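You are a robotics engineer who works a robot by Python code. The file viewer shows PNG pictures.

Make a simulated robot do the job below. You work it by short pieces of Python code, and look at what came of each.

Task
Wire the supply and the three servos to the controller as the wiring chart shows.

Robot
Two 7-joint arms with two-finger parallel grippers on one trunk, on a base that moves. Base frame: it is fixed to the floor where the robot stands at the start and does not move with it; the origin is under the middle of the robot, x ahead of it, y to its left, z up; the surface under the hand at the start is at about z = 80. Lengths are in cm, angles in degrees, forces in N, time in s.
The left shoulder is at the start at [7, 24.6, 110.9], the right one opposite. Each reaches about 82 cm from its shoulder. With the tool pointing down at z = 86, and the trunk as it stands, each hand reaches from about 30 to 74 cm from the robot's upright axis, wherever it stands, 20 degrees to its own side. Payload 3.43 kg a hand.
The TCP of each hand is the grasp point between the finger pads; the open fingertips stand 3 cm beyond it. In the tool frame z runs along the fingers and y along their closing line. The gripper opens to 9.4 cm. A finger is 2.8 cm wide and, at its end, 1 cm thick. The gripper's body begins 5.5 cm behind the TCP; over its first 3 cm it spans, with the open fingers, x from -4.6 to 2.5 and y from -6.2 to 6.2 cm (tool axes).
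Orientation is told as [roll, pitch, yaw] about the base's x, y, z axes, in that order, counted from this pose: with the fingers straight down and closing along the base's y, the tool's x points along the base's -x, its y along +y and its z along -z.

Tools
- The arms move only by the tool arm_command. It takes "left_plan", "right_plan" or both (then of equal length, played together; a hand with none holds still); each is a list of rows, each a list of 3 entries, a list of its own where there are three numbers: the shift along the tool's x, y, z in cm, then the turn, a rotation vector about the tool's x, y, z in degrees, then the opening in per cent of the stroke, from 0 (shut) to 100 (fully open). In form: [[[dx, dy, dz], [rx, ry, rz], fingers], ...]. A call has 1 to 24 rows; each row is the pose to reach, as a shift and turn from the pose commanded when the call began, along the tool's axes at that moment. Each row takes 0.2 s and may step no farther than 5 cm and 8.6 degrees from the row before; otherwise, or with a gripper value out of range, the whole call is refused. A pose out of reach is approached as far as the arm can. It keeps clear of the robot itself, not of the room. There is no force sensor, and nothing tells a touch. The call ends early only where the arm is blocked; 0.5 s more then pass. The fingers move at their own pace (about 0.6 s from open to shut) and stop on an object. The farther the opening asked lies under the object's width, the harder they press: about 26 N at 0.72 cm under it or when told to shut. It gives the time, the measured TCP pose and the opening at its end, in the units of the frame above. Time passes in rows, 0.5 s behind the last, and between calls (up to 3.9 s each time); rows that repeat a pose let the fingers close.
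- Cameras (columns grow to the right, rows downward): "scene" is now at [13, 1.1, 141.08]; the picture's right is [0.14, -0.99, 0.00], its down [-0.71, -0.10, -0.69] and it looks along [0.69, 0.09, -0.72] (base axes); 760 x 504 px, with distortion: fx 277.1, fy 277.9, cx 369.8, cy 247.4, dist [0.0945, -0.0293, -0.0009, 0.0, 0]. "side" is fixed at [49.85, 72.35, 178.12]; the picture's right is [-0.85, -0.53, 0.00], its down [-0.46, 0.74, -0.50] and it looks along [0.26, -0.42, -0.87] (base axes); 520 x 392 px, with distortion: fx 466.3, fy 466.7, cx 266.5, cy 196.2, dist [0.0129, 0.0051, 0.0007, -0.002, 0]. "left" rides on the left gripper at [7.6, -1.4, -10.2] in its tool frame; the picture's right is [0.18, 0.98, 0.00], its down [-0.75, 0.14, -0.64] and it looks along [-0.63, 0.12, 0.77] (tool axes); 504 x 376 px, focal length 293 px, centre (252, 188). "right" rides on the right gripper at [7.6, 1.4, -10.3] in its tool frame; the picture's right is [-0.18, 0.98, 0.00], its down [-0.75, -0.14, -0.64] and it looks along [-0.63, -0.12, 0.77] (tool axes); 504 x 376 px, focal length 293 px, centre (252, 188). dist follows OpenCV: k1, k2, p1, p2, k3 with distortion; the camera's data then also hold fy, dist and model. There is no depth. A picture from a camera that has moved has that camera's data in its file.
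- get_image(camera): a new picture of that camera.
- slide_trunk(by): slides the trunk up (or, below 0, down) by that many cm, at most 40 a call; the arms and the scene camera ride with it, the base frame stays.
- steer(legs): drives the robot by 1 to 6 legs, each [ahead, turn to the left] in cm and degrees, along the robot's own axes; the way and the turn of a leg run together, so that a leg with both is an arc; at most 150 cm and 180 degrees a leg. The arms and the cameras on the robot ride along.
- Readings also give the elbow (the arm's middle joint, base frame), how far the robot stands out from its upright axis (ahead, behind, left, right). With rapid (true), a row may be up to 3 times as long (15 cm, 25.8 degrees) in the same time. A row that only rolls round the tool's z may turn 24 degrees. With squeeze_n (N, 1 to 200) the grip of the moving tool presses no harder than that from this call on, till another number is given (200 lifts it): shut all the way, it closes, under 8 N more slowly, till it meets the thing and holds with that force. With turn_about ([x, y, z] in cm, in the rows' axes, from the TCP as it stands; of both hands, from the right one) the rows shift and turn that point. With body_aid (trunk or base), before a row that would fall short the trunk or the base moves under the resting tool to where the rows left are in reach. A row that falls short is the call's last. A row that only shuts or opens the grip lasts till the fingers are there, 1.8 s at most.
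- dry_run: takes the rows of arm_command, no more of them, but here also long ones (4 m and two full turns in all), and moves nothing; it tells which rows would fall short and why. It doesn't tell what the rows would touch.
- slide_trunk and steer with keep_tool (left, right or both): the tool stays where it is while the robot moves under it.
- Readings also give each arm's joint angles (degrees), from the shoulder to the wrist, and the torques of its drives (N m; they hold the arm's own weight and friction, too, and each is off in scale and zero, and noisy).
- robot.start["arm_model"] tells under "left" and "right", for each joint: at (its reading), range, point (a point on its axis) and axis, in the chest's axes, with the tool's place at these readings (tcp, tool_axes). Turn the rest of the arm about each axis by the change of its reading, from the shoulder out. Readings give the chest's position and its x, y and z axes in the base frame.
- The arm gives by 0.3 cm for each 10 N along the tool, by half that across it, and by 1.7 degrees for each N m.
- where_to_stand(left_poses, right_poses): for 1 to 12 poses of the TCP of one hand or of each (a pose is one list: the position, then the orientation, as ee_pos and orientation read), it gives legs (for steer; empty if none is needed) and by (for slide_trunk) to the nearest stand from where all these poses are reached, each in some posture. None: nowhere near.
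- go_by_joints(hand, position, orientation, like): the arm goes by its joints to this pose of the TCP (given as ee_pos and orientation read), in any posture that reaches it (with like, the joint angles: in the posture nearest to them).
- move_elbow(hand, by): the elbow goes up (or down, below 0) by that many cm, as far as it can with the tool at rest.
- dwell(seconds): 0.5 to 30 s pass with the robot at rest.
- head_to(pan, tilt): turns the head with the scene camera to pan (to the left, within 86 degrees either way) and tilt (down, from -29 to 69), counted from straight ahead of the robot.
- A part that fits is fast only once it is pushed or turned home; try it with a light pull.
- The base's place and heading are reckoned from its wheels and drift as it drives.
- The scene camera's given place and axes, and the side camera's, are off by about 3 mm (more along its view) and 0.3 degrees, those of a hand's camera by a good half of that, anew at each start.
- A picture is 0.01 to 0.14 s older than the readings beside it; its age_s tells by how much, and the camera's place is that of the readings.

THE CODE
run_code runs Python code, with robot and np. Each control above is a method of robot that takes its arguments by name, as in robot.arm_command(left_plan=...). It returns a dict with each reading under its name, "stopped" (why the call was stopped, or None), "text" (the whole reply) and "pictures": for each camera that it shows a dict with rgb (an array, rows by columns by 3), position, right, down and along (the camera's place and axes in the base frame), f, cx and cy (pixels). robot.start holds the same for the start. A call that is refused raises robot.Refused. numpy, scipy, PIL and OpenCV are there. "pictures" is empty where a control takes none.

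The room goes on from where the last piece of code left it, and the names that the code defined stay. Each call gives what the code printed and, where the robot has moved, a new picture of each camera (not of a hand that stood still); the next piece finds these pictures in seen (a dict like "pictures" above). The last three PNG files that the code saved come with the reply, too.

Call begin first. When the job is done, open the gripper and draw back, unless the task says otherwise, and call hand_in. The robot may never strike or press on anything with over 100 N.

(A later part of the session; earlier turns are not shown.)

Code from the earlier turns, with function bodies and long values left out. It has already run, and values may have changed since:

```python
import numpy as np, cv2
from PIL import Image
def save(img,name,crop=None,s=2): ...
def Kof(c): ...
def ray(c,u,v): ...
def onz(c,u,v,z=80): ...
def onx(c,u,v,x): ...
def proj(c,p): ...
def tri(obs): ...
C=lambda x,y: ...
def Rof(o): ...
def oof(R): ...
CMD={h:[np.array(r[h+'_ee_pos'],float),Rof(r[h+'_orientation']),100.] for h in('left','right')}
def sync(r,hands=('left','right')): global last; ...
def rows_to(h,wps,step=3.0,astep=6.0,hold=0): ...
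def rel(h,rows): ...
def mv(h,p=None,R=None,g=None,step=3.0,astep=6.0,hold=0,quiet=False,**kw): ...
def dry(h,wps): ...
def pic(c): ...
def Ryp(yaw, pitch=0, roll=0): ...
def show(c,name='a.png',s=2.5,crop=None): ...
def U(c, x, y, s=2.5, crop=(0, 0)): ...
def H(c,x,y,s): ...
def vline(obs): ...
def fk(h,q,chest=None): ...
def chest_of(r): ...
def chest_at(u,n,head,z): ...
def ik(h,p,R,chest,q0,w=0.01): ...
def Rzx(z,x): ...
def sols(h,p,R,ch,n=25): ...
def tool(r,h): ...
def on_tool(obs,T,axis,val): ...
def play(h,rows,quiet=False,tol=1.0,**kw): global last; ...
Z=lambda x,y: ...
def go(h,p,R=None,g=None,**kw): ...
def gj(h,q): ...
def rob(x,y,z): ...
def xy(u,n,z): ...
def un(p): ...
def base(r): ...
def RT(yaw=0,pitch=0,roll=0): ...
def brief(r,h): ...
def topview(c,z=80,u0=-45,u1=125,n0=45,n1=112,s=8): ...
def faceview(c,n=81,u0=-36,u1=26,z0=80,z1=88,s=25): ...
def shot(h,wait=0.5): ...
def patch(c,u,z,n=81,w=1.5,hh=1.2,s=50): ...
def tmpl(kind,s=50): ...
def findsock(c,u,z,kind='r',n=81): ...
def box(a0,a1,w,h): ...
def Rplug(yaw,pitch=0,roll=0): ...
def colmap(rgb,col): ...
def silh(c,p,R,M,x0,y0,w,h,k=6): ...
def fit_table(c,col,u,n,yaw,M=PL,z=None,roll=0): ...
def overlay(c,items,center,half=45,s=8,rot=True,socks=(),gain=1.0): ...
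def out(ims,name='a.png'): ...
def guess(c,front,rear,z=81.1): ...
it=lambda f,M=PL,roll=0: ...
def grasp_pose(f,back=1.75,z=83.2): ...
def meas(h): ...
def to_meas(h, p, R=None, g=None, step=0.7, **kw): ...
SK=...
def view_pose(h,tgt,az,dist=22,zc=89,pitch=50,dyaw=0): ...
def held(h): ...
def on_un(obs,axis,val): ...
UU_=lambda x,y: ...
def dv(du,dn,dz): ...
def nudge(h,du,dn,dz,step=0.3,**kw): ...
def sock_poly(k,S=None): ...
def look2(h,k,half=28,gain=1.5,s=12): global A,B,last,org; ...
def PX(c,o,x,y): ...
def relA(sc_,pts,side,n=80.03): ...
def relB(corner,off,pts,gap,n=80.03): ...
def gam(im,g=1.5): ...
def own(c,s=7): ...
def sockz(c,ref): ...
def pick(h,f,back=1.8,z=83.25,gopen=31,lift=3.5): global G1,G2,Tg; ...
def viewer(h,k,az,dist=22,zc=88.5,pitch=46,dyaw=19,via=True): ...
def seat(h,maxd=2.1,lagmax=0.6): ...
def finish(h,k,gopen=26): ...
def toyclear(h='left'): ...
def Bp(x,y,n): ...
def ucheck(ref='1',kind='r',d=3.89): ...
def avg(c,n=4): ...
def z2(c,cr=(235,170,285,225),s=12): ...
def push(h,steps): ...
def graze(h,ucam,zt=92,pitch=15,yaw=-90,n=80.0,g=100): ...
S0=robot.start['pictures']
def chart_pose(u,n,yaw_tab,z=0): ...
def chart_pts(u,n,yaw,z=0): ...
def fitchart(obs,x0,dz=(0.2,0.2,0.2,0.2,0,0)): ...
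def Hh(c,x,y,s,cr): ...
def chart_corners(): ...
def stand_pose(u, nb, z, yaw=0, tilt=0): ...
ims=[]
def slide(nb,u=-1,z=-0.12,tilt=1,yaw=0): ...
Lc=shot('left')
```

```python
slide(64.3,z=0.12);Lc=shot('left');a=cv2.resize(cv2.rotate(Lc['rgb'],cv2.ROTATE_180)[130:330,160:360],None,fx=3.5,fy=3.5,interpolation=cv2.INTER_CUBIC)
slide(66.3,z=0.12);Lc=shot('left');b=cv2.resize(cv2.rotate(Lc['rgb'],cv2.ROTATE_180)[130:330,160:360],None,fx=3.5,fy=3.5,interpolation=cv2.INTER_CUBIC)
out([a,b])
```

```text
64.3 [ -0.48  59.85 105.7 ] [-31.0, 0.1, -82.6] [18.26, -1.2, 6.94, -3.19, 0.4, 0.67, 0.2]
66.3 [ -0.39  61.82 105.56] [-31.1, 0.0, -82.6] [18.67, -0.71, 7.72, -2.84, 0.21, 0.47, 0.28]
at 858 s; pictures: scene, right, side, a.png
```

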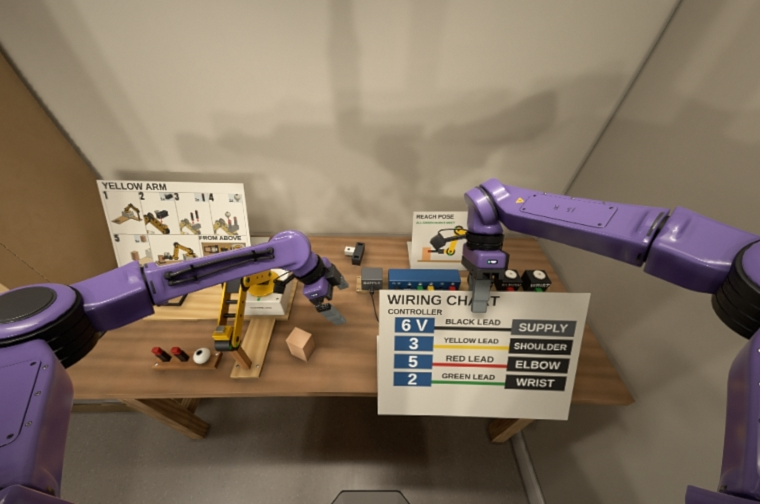

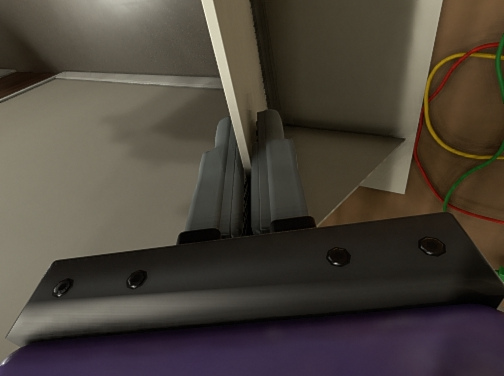

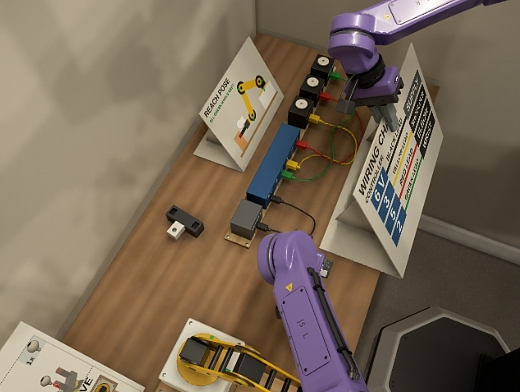

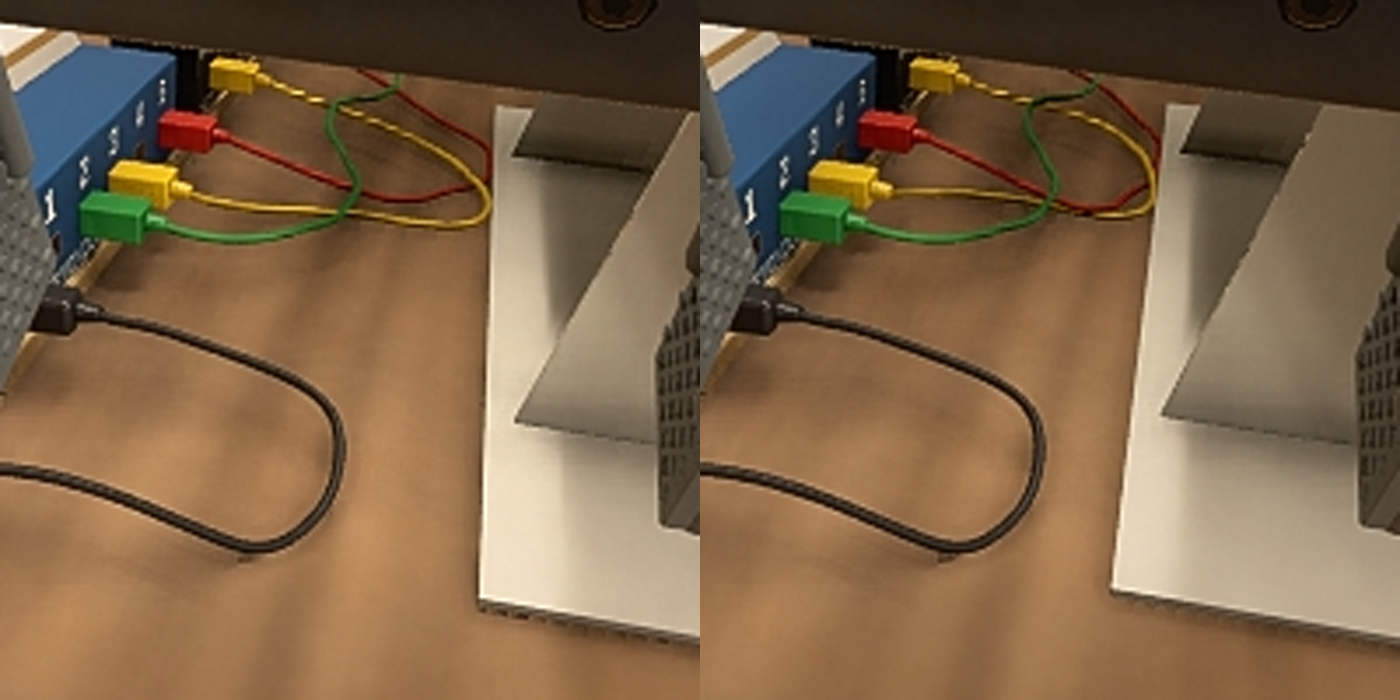

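```python
def lv(): 
    global Lc
    Lc=shot('left');return cv2.resize(cv2.rotate(Lc['rgb'],cv2.ROTATE_180)[130:330,130:330],None,fx=3.5,fy=3.5,interpolation=cv2.INTER_CUBIC)
slide(68.3,z=0.12);a=lv()
slide(70.3,z=0.12);b=lv()
out([a,b])
```

```text
68.3 [ -0.28  63.74 105.69] [-31.1, 0.0, -82.6] [19.08, -1.35, 7.16, -3.47, 0.21, 0.59, 0.17]
70.3 [ -0.37  65.66 105.57] [-31.2, -0.1, -82.6] [19.82, -0.65, 6.66, -4.25, 0.28, 0.45, 0.25]
at 862 s; pictures: scene, right, side, a.png
```

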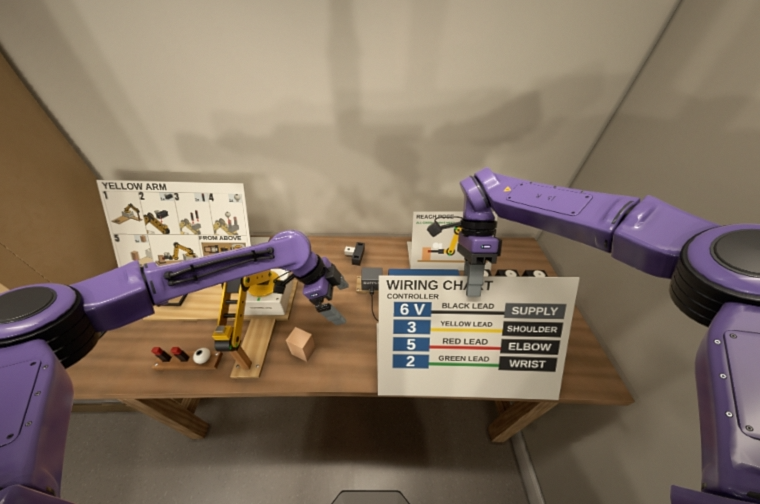

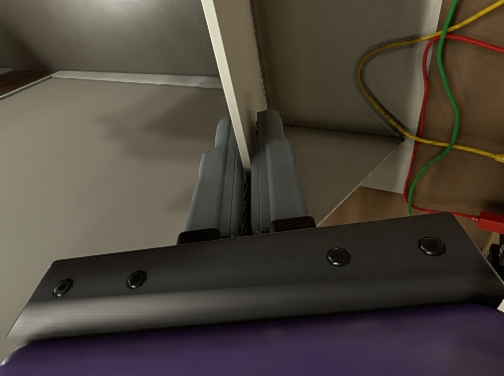

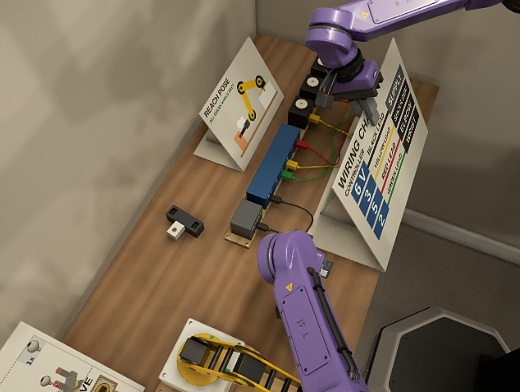

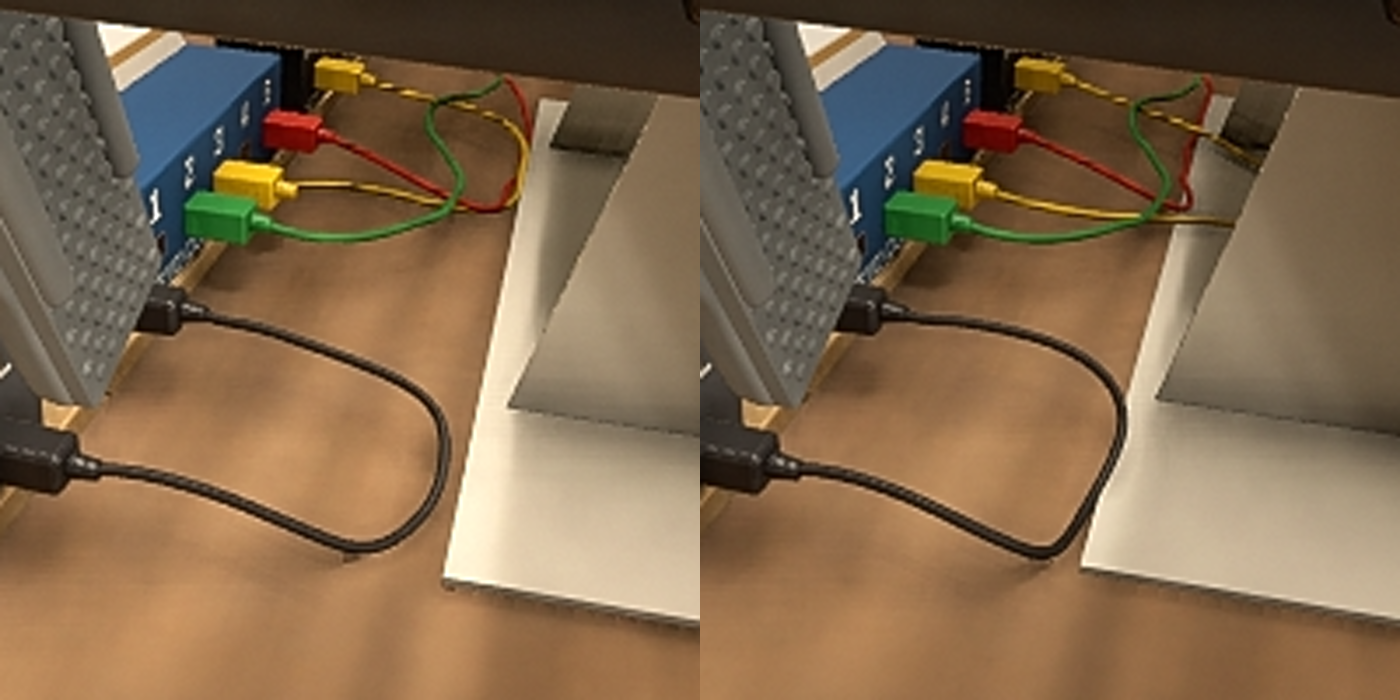

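```python
slide(72.3,z=0.12,u=-1.1);a=lv();Ra=pic('right')
slide(74.3,z=0.12,u=-1.2);b=lv();Rb=pic('right')
out([a,b])
out([cv2.resize(x['rgb'][0:230,260:504],None,fx=3,fy=3,interpolation=cv2.INTER_CUBIC) for x in(Ra,Rb)],'b.png')
```

```text
72.3 [ -0.58  67.71 105.62] [-31.1, 0.0, -82.6] [20.91, 0.3, 6.49, -3.62, 0.26, 0.64, 0.27]
74.3 [ -0.53  69.72 105.56] [-31.1, 0.0, -82.6] [21.84, 0.22, 6.03, -3.93, 0.29, 0.65, 0.29]
at 867 s; pictures: scene, right, side, a.png, b.png
```

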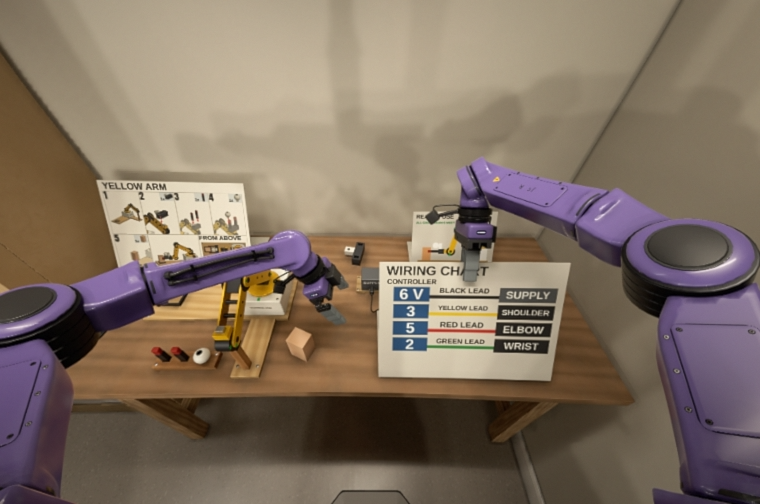

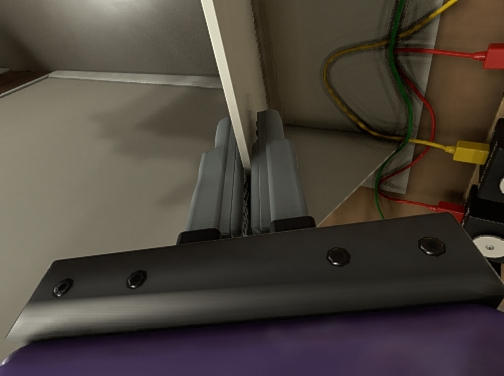

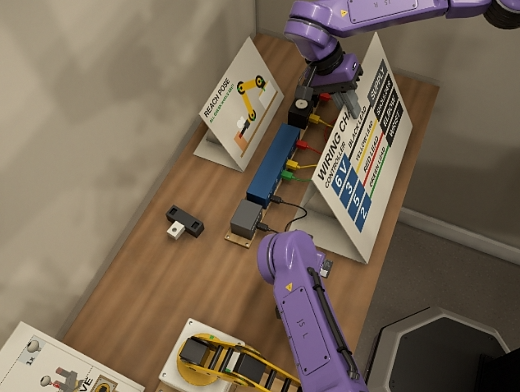

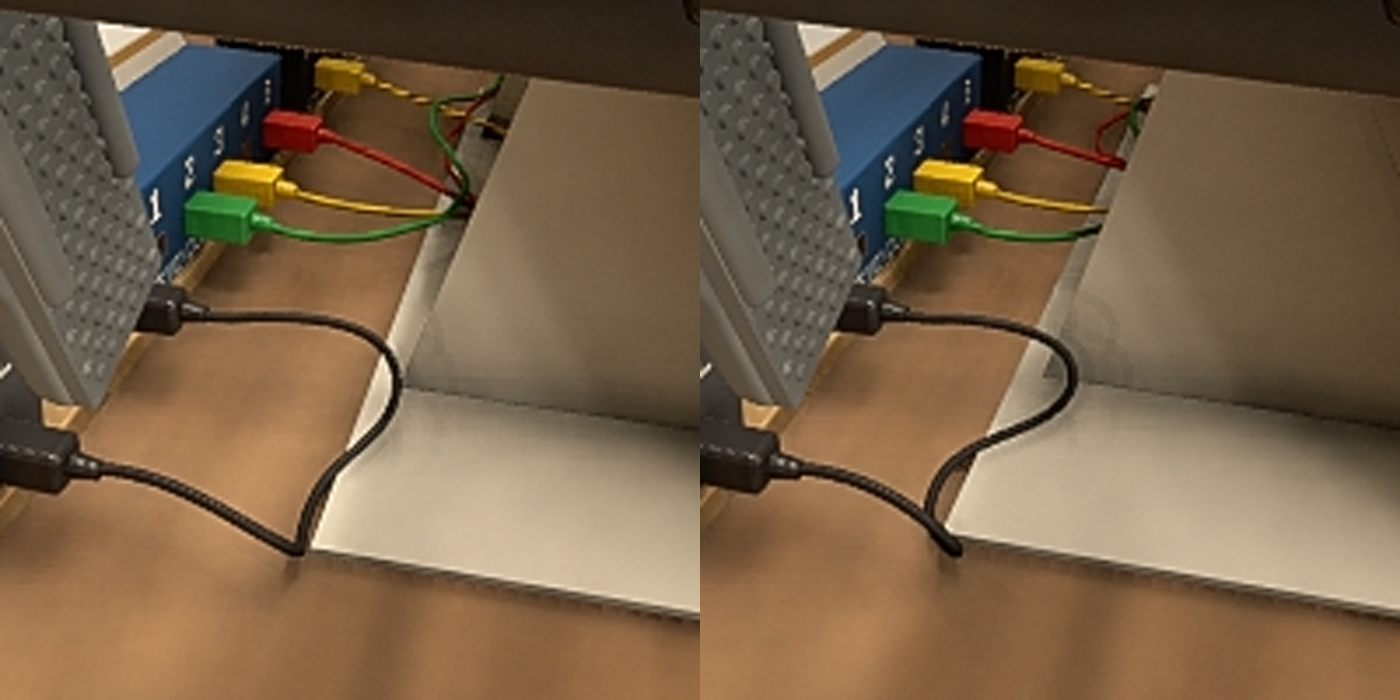

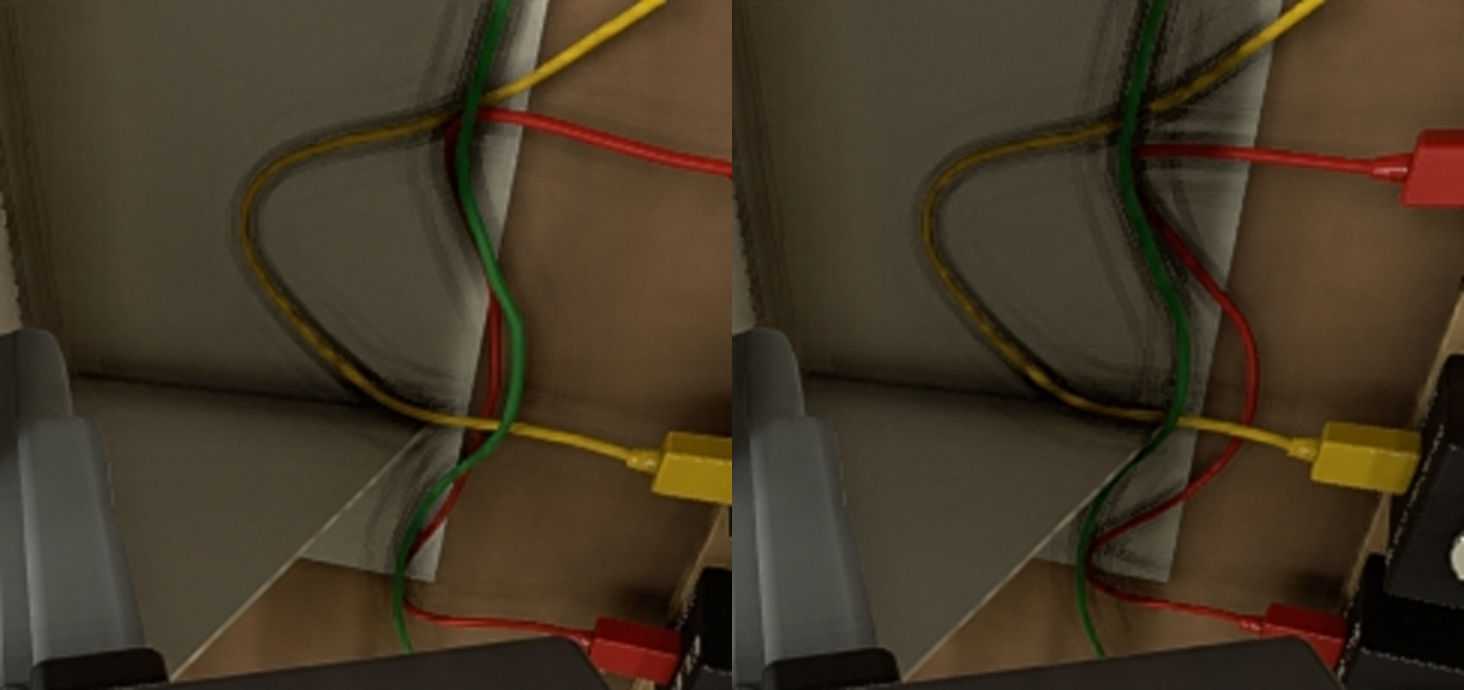

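```python
D=avg('side')
def ztop(c,cr=(260,20,450,280),s=4): return cv2.resize(c['rgb'][cr[1]:cr[3],cr[0]:cr[2]],None,fx=s,fy=s,interpolation=cv2.INTER_CUBIC)
out([ztop(S0['side']),ztop(D)])
print('back-left corner by left cam',un(onz(*U(Lc,248,534,3.5,(130,130)),80.35)))
```

```text
back-left corner by left cam [19.92 73.59 80.35]
at 867 s; pictures: a.png
```

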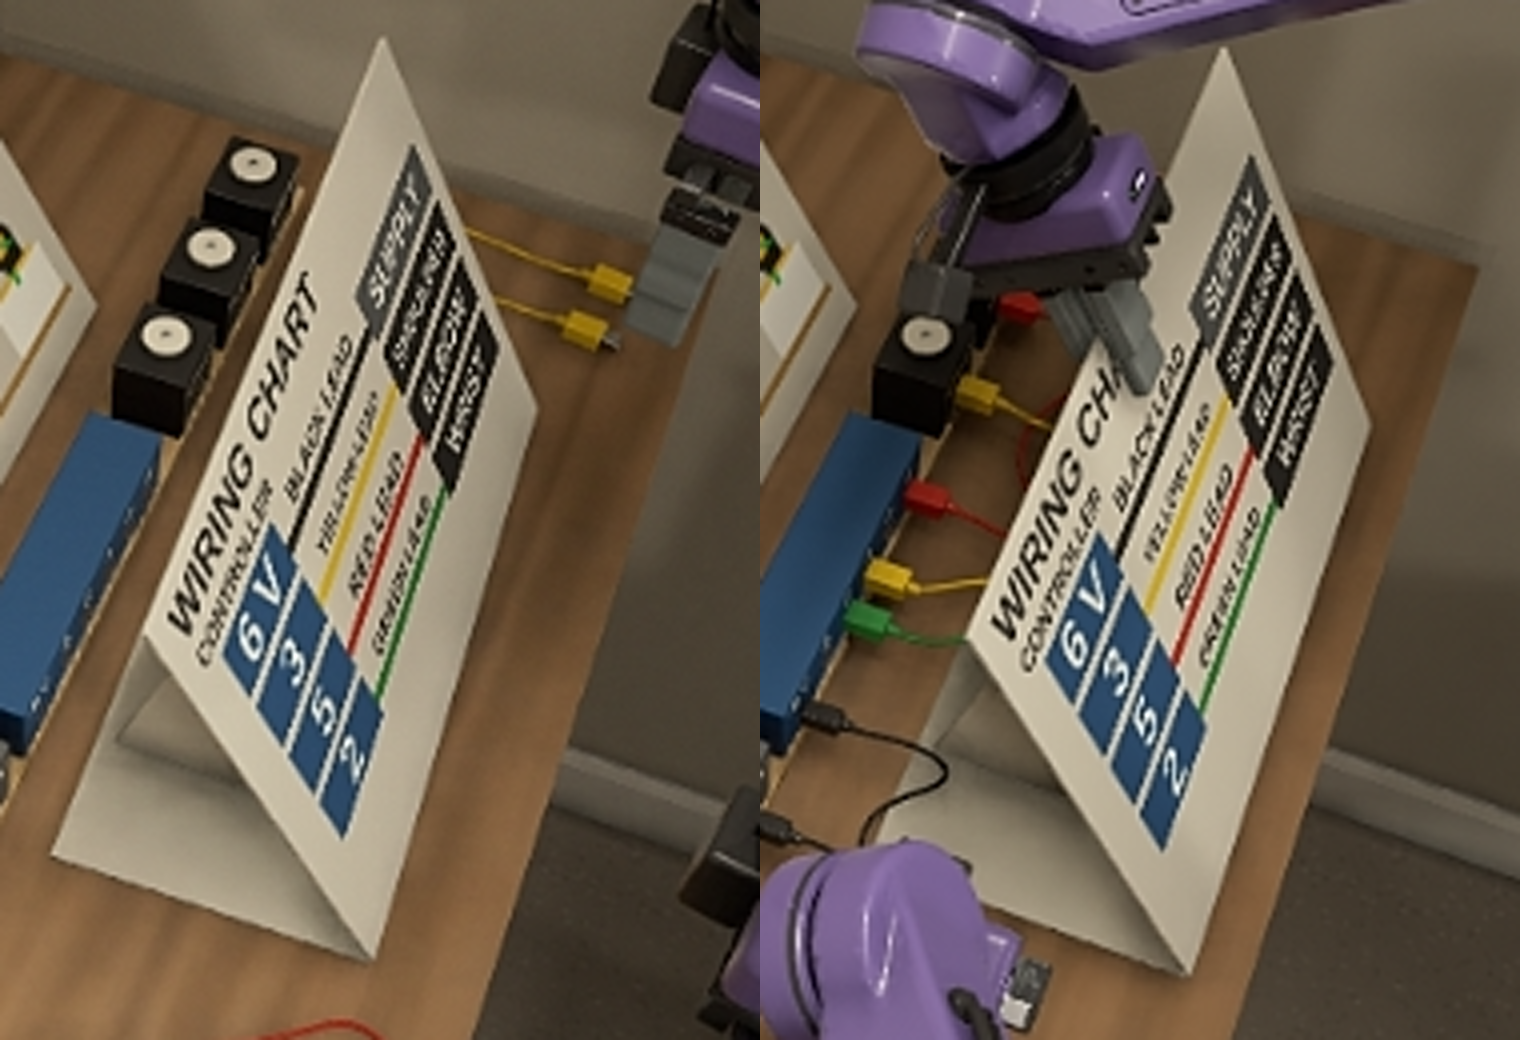

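```python
cr=(260,20)
orig={'FL':((372,961),80.2),'FR':((539,410),80.2),'TL':((147,634),106.2),'TR':((383,37),106.2)}
def offs(now):
    for k,(p0,z) in orig.items():
        a=un(onz(*Hh(S0['side'],*p0,4,cr),z));b=un(onz(*Hh(D,now[k][0]-760,now[k][1],4,cr),z));print(k,(b-a)[:2].round(2),np.linalg.norm(b-a).round(2))
offs({'FL':(1188,974),'FR':(1372,424),'TL':(967,637),'TR':(1225,46)})
```

```text
FL [-0.55 -3.12] 3.17
FR [-0.85 -4.76] 4.84
TL [-0.97 -2.56] 2.74
TR [-1.19 -4.42] 4.58
at 867 s; pictures: none, as the robot has not moved
```

```python
slide(75.9,z=0.12,u=-1.1,yaw=1.3);a=lv()
slide(75.9,z=0.02,u=-1.1,yaw=1.3,tilt=0.2);b=lv()
out([a,b])
Rb=pic('right');save(Rb['rgb'],'b.png',(260,0,504,230),3)
```

```text
75.9 [ -0.42  71.4  105.62] [-31.1, 0.0, -81.5] [22.41, 0.33, 4.59, -4.74, 0.17, 0.47, 0.34]
75.9 [ -0.48  70.99 105.52] [-30.4, -0.1, -81.5] [22.71, 0.34, 4.71, -4.64, 0.39, 0.76, 0.19]
at 870 s; pictures: scene, right, side, a.png, b.png
```

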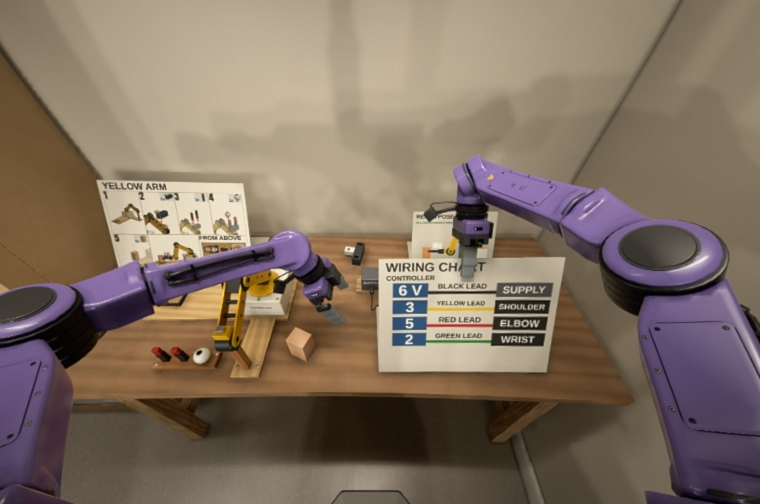

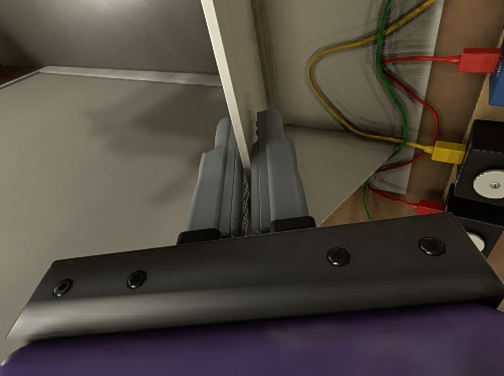

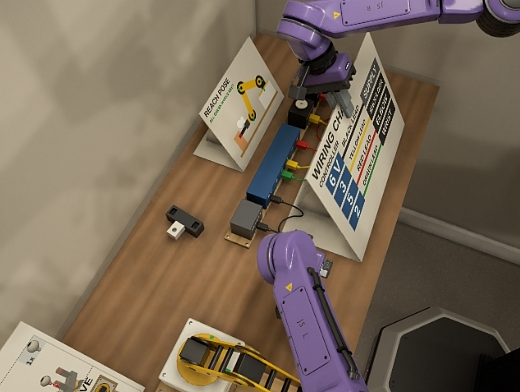

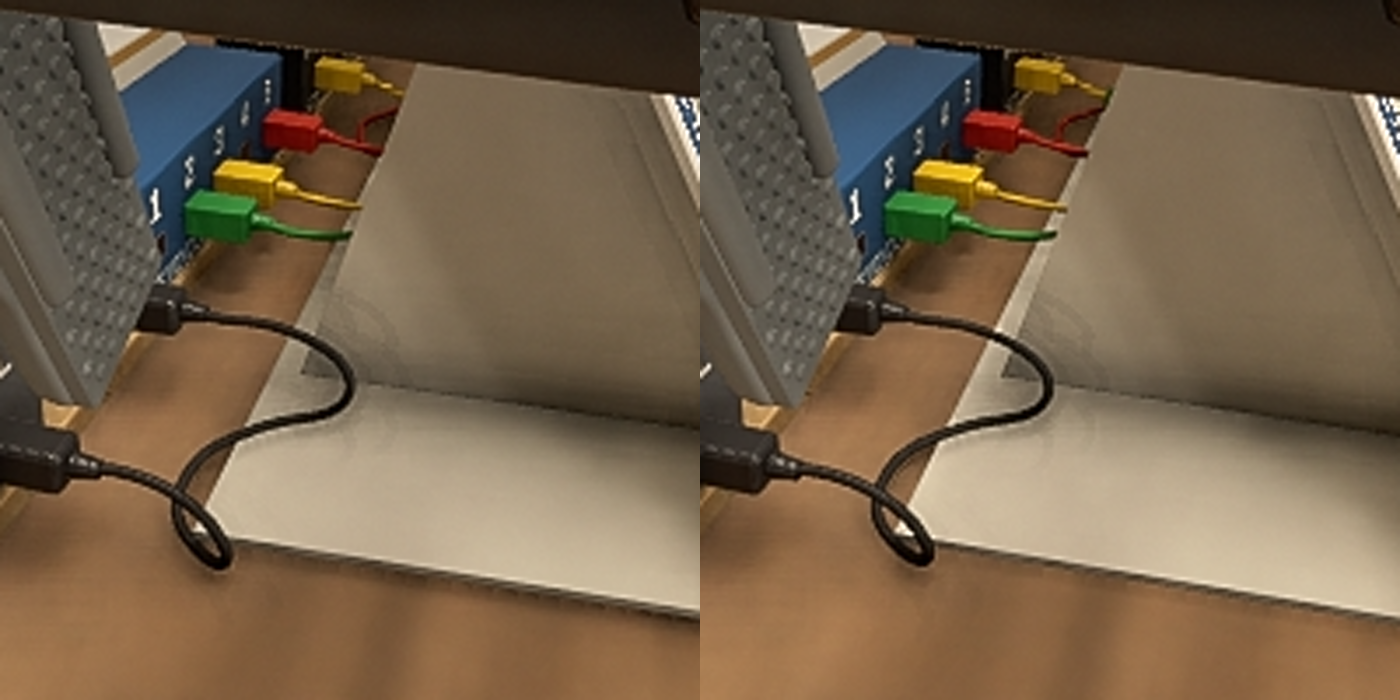

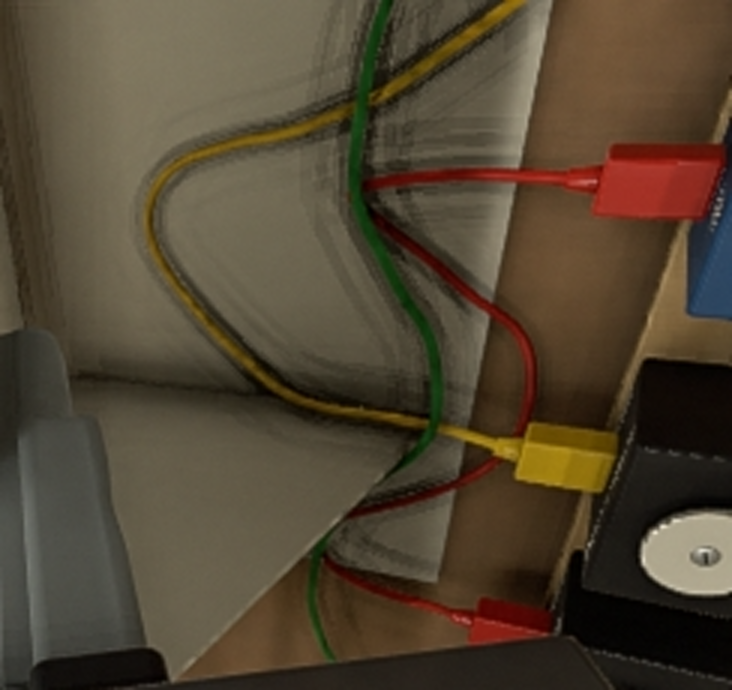

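```python
r=mv('right',None,None,14,hold=3,quiet=True)
r=mv('right',None,None,45,hold=2,quiet=True)
Ra=shot('right')
p,R,_=CMD['right']
go('right',p-7*R[:,2],R,45,step=1.2)
go('right',CMD['right'][0]+dv(0,-3,4),R,45,step=1.5)
D=avg('side');out([ztop(S0['side']),ztop(D)])
```

```text
right t 874.8 unz [ -0.42  74.61 111.53] ori [-30.1, 0.0, -81.5] gap 4.23 elbow [ -2.  51. 126.] q [ 101.    2.   32.   15.   77.  164. -158.] None
right t 876.3 unz [ -0.33  71.52 115.49] ori [-30.2, 0.0, -81.4] gap 4.23 elbow [ -8.  49. 134.] q [ 114.   15.   46.   45.   82.  148. -132.] None
at 876 s; pictures: scene, right, side, a.png
```

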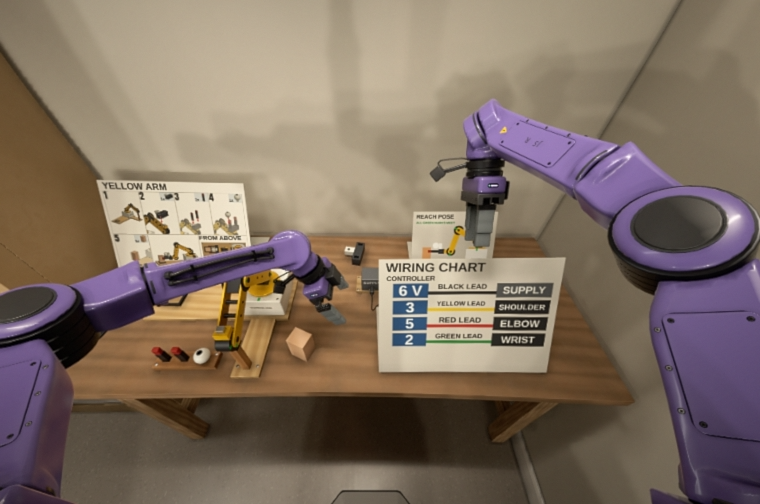

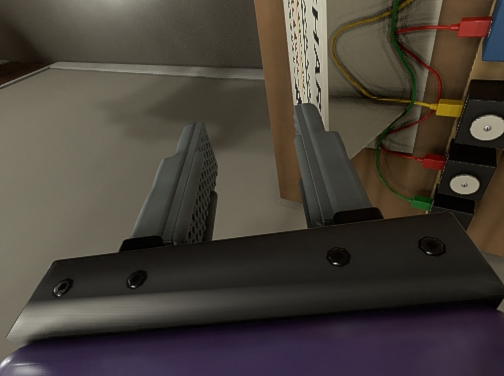

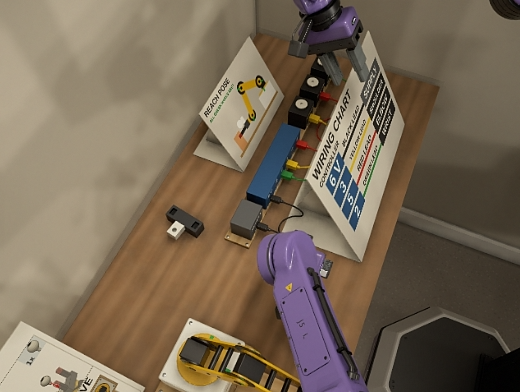

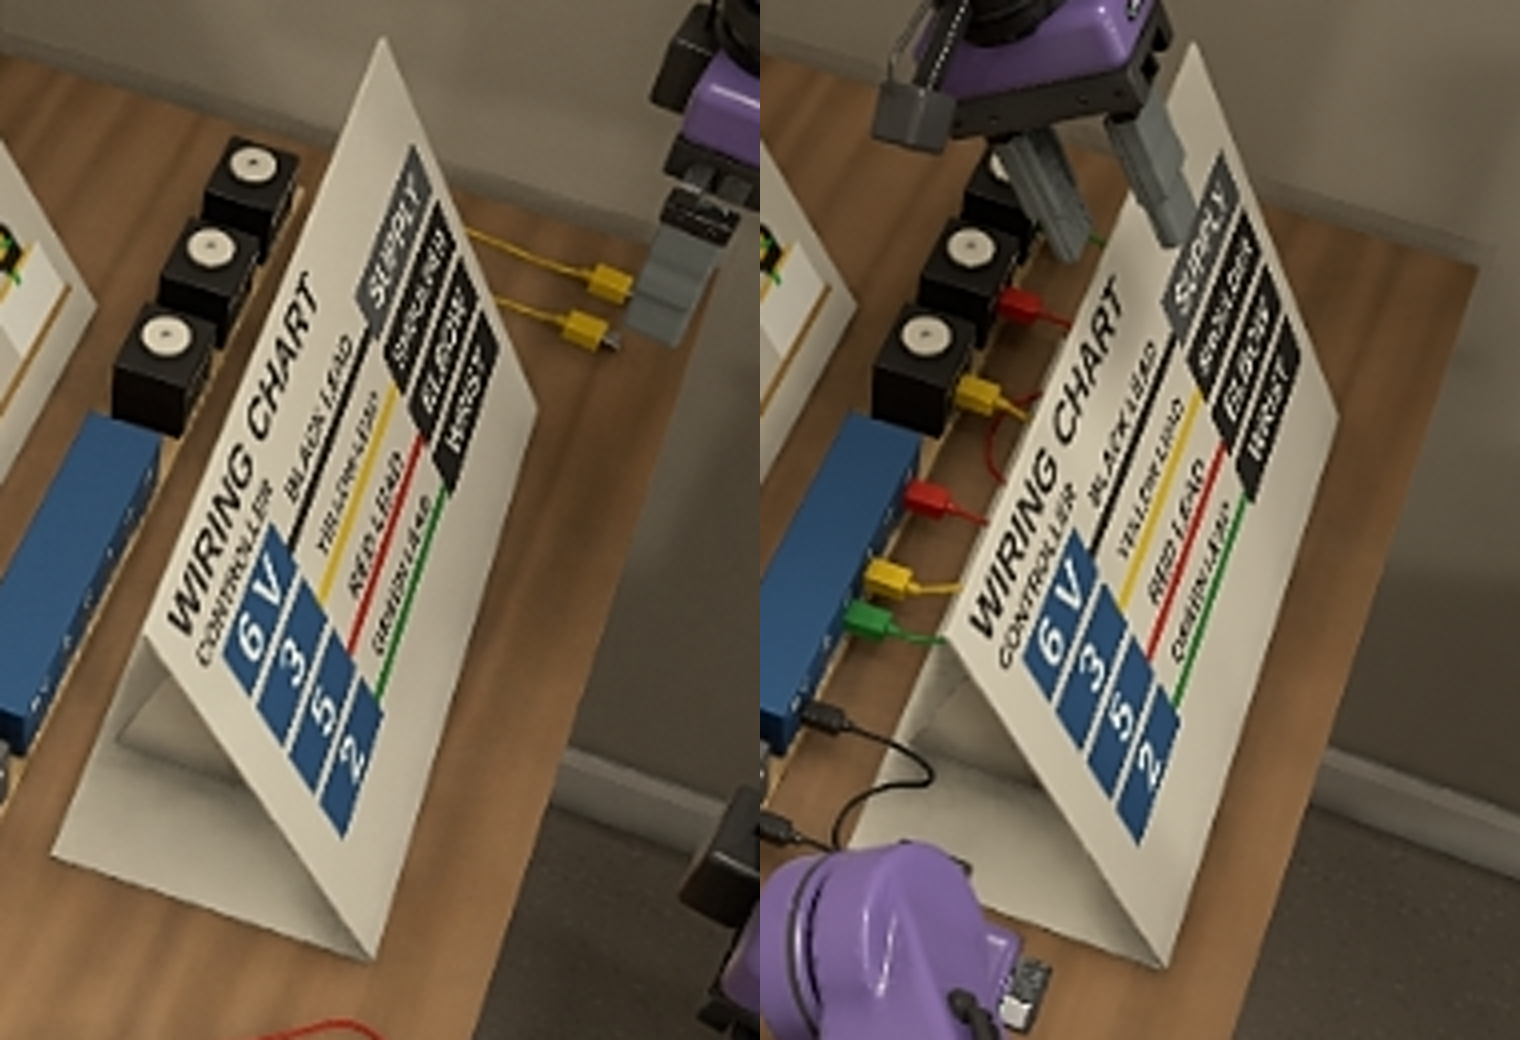

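```python
offs({'FL':(1165,967),'FR':(1339,417),'TL':(946,637),'TR':(1192,42)})
p,R=graze('left',34,zt=92,pitch=20,n=79.7)
go('left',xy(28,76,97),R,100,step=2);go('left',p,R,100,step=1.5);print(toyclear())
p2,R2=graze('right',-5,zt=112.5,pitch=0,n=79.5)
go('right',xy(-6,72,117),R2,100,step=2);go('right',p2,R2,100,step=1.5)
robot.dwell(seconds=1)
GL=avg('left');GR=avg('right');print(un(GL['position']),un(GR['position']))
SK['2'][0]=6.55
row1=np.hstack([overlay(GL,[],xy(SK[k][0],79.0,83.5),h,int(180/h),gain=1.6) for k,h in(('SUP',30),('6V',20),('2',20),('3',20))])
row2=np.hstack([overlay(GR,[],xy(SK[k][0],79.0,83.5),h,int(180/h),gain=1.6) for k,h in(('5',20),('SH',20),('EL',20),('WR',20))])
Image.fromarray(np.vstack([row1,row2])).save('a.png')
show(GL,'b.png',2);show(GR,'c.png',2)
```

```text
FL [-0.42 -1.81] 1.86
FR [-0.52 -2.6 ] 2.66
TL [-0.58 -1.69] 1.79
TR [-0.74 -2.64] 2.74
left t 877.9 unz [28.28 75.98 96.8 ] ori [-0.1, -20.0, -82.5] gap 9.4 elbow [ 55.  50. 122.] q [ 86.  22.  80.  63. -50. -78. -32.] None
DRY: left hand would fall short: row 6 (row 6: the arm is stretched; short by 0.6 cm and 0.0 degrees; the last pose is in reach with the trunk moved by -5.0 cm; with body_aid the robot looks for a place from which the rows are in reach)
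Traceback (most recent call last):
  File "code186", line 3, in <module>
    go('left',xy(28,76,97),R,100,step=2);go('left',p,R,100,step=1.5);print(toyclear())
                                         ~~^^^^^^^^^^^^^^^^^^^^^^^^^
  File "code26", line 7, in go
    print('DRY:',d['text']);raise RuntimeError('unreachable')
                            ^^^^^^^^^^^^^^^^^^^^^^^^^^^^^^^^^
RuntimeError: unreachable
at 878 s; pictures: scene, left, side
```

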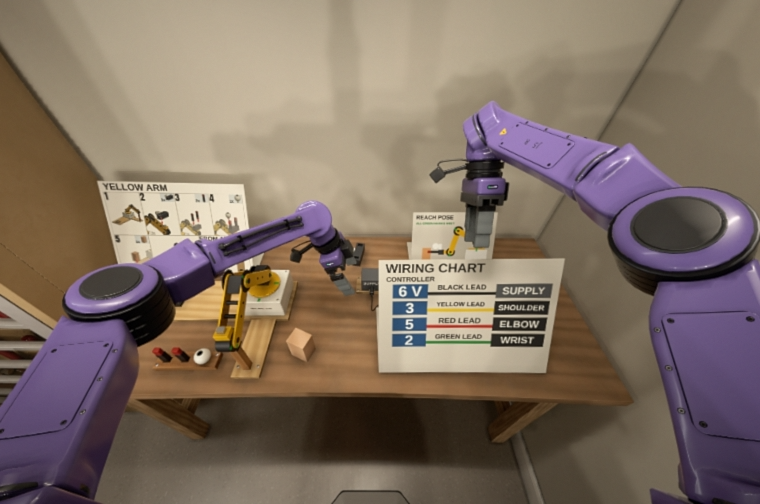

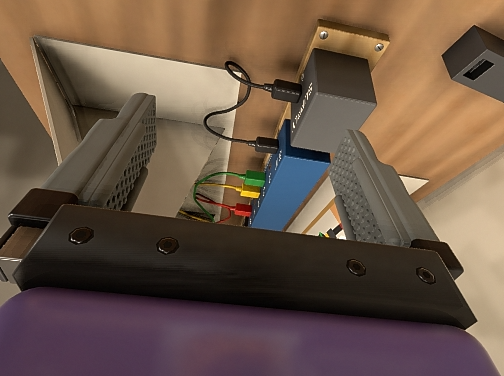

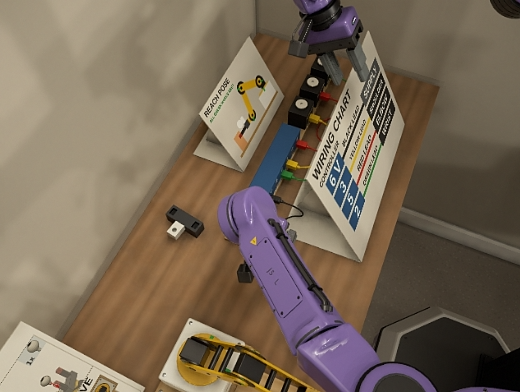

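```python
r=robot.steer(legs=[[6,0]]);sync(r);print(base(r),r['stopped'],toyclear())
p,R=graze('left',34,zt=92.5,pitch=20,n=79.7)
go('left',p,R,100,step=1.5);print(toyclear())
p2,R2=graze('right',-5,zt=113,pitch=0,n=79.5)
go('right',xy(-6,77,117),R2,100,step=2);go('right',p2,R2,100,step=1.5)
robot.dwell(seconds=1)
GL=avg('left');GR=avg('right');print(un(GL['position']),un(GR['position']))
SK['2'][0]=6.55
row1=np.hstack([overlay(GL,[],xy(SK[k][0],79.0,83.5),h,int(180/h),gain=1.6) for k,h in(('SUP',30),('6V',20),('2',20),('3',20))])
row2=np.hstack([overlay(GR,[],xy(SK[k][0],79.0,83.5),h,int(180/h),gain=1.6) for k,h in(('5',20),('SH',20),('EL',20),('WR',20))])
Image.fromarray(np.vstack([row1,row2])).save('a.png')
show(GL,'b.png',2);show(GR,'c.png',2)
```

```text
[21.69 20.45  0.2 ] None 9.9
left t 881.2 unz [23.22 81.21 92.37] ori [0.0, -20.0, -82.5] gap 9.4 elbow [ 50.  56. 119.] q [ 82.  13.  78.  56. -53. -72. -32.] None
9.6
right t 882.9 unz [ -5.83  77.17 117.01] ori [-0.1, -0.1, -82.4] gap 9.36 elbow [-21.  47. 135.] q [122.  44.  63.  82.  77. 110. -93.] None
right t 885.3 unz [-12.58  78.21 113.12] ori [-0.2, 0.0, -82.5] gap 9.36 elbow [-23.  46. 133.] q [ 119.   49.   60.   78.   76.  105. -100.] None
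[34.   79.72 99.44] [ -4.69  79.61 123.25]
at 886 s; pictures: scene, right, left, side, a.png, b.png, c.png
```

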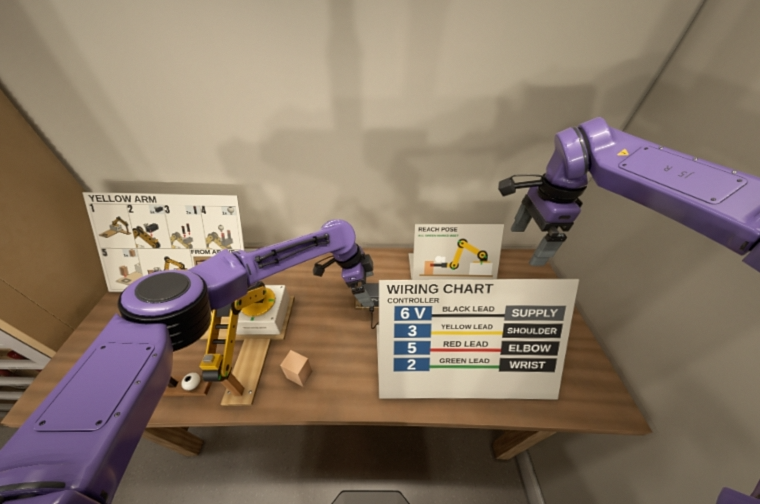

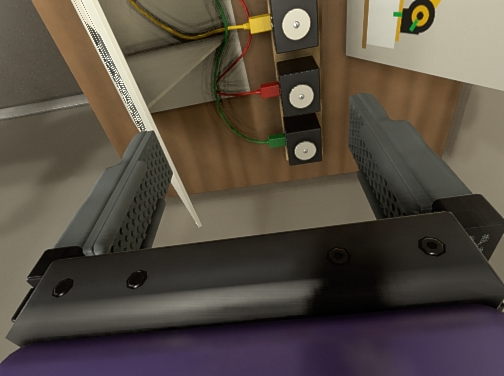

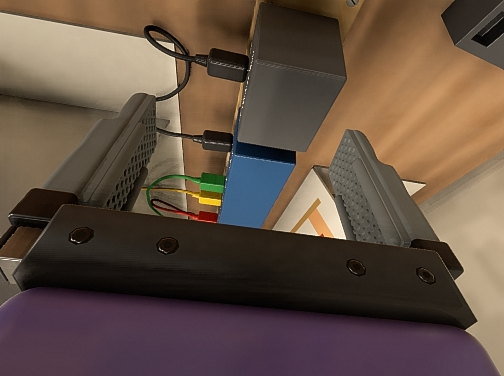

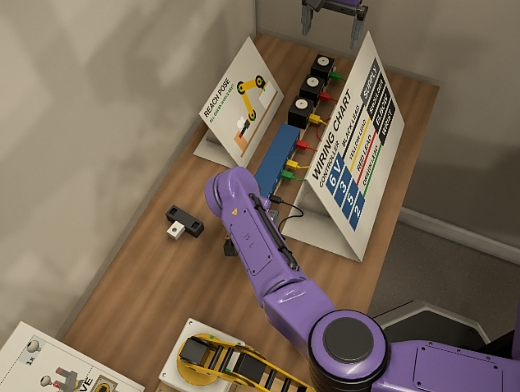

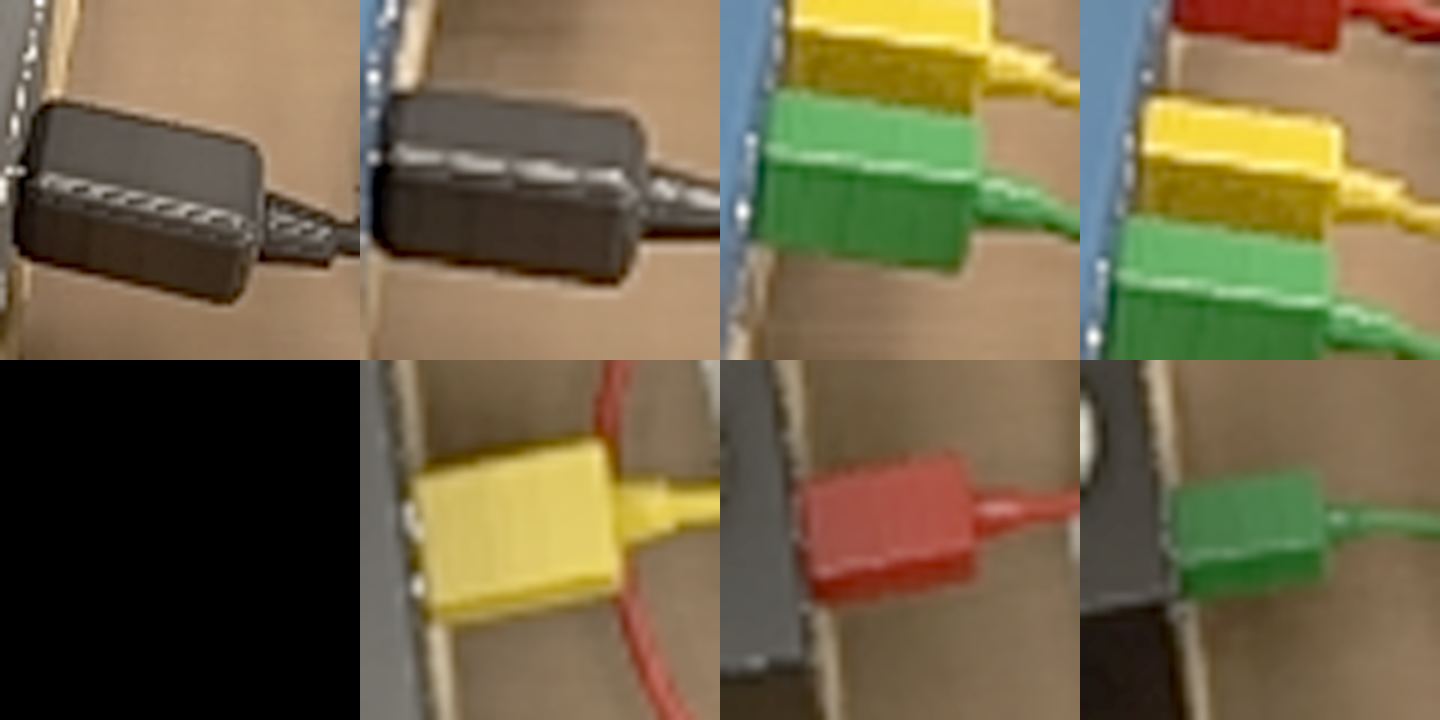

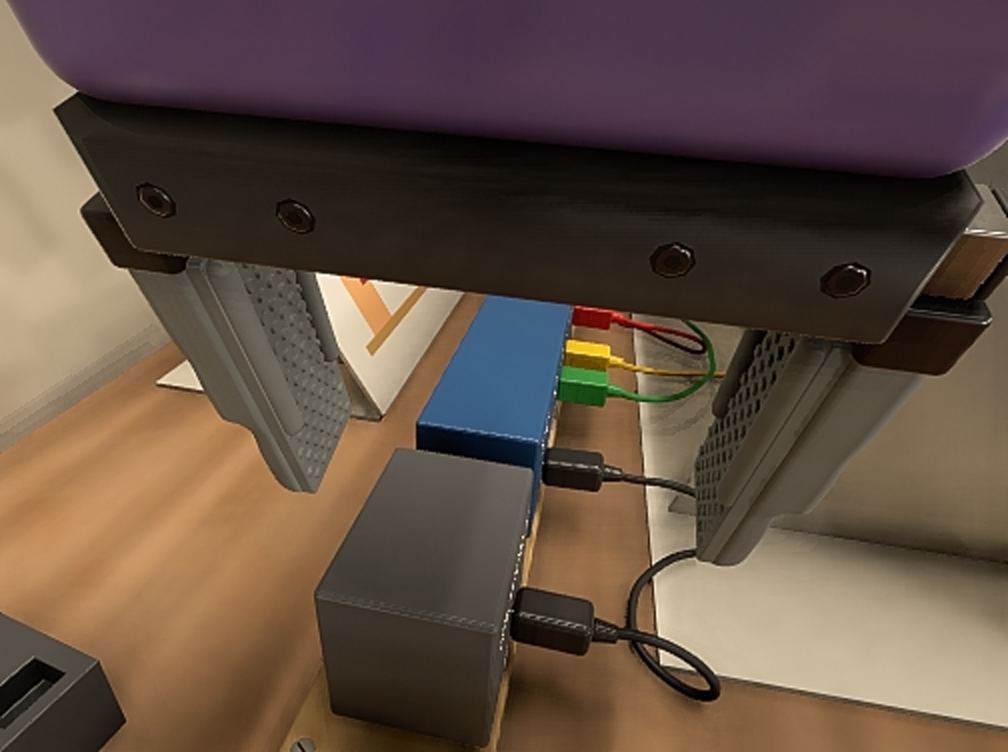

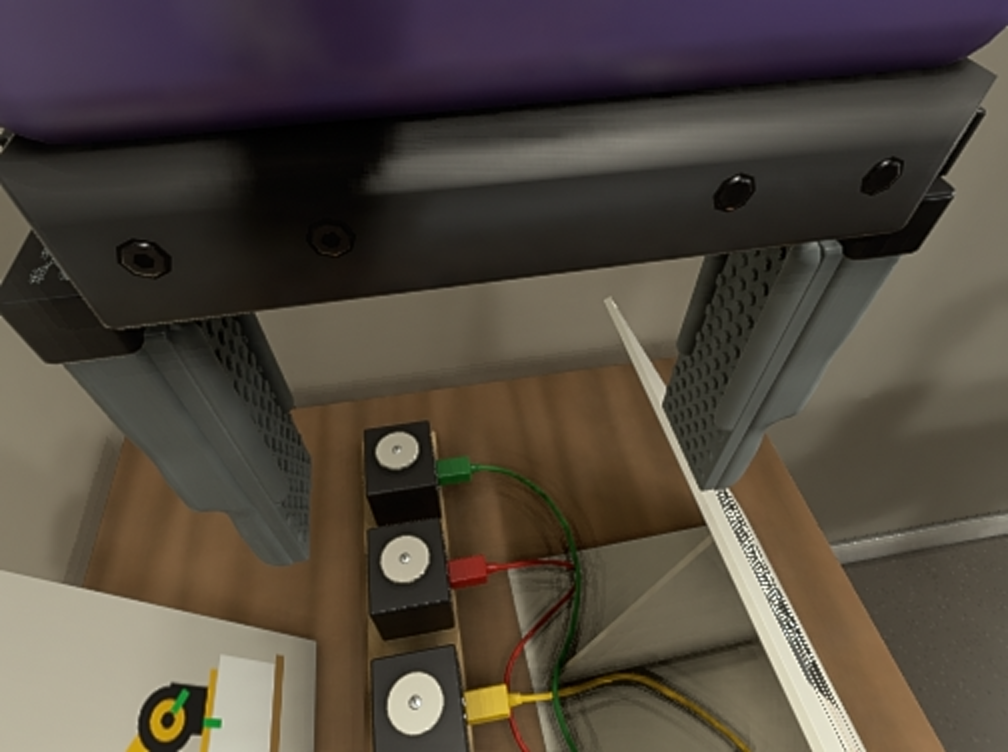

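```python
go('left',xy(30,74,104),RT(-60,10),100,step=2.5);print(toyclear())
p2,R2=graze('right',-5+8.2,zt=113,pitch=0,n=79.5)
go('right',p2,R2,100,step=1.5);robot.dwell(seconds=1)
GR2=avg('right',6)
r1=np.hstack([overlay(GR,[],xy(SK[k][0],79.0,83.5),20,11,gain=1.6) for k in('SH','EL','WR')])
r2=np.hstack([overlay(GR2,[],xy(SK[k][0],79.0,83.5),20,11,gain=1.6) for k in('5','SH','EL')])
Image.fromarray(np.vstack([r1,r2])).save('a.png')
```

```text
left t 888.2 unz [ 29.82  73.92 103.94] ori [-0.1, -10.1, -52.7] gap 9.4 elbow [ 59.  53. 130.] q [107.  31.  67.  94. -54. -77.  20.] None
16.7
right t 889.9 unz [ -4.31  78.27 112.92] ori [-0.2, -0.1, -82.5] gap 9.36 elbow [-20.  49. 133.] q [117.  42.  64.  81.  78. 104. -89.] None
at 891 s; pictures: scene, right, left, side, a.png
```

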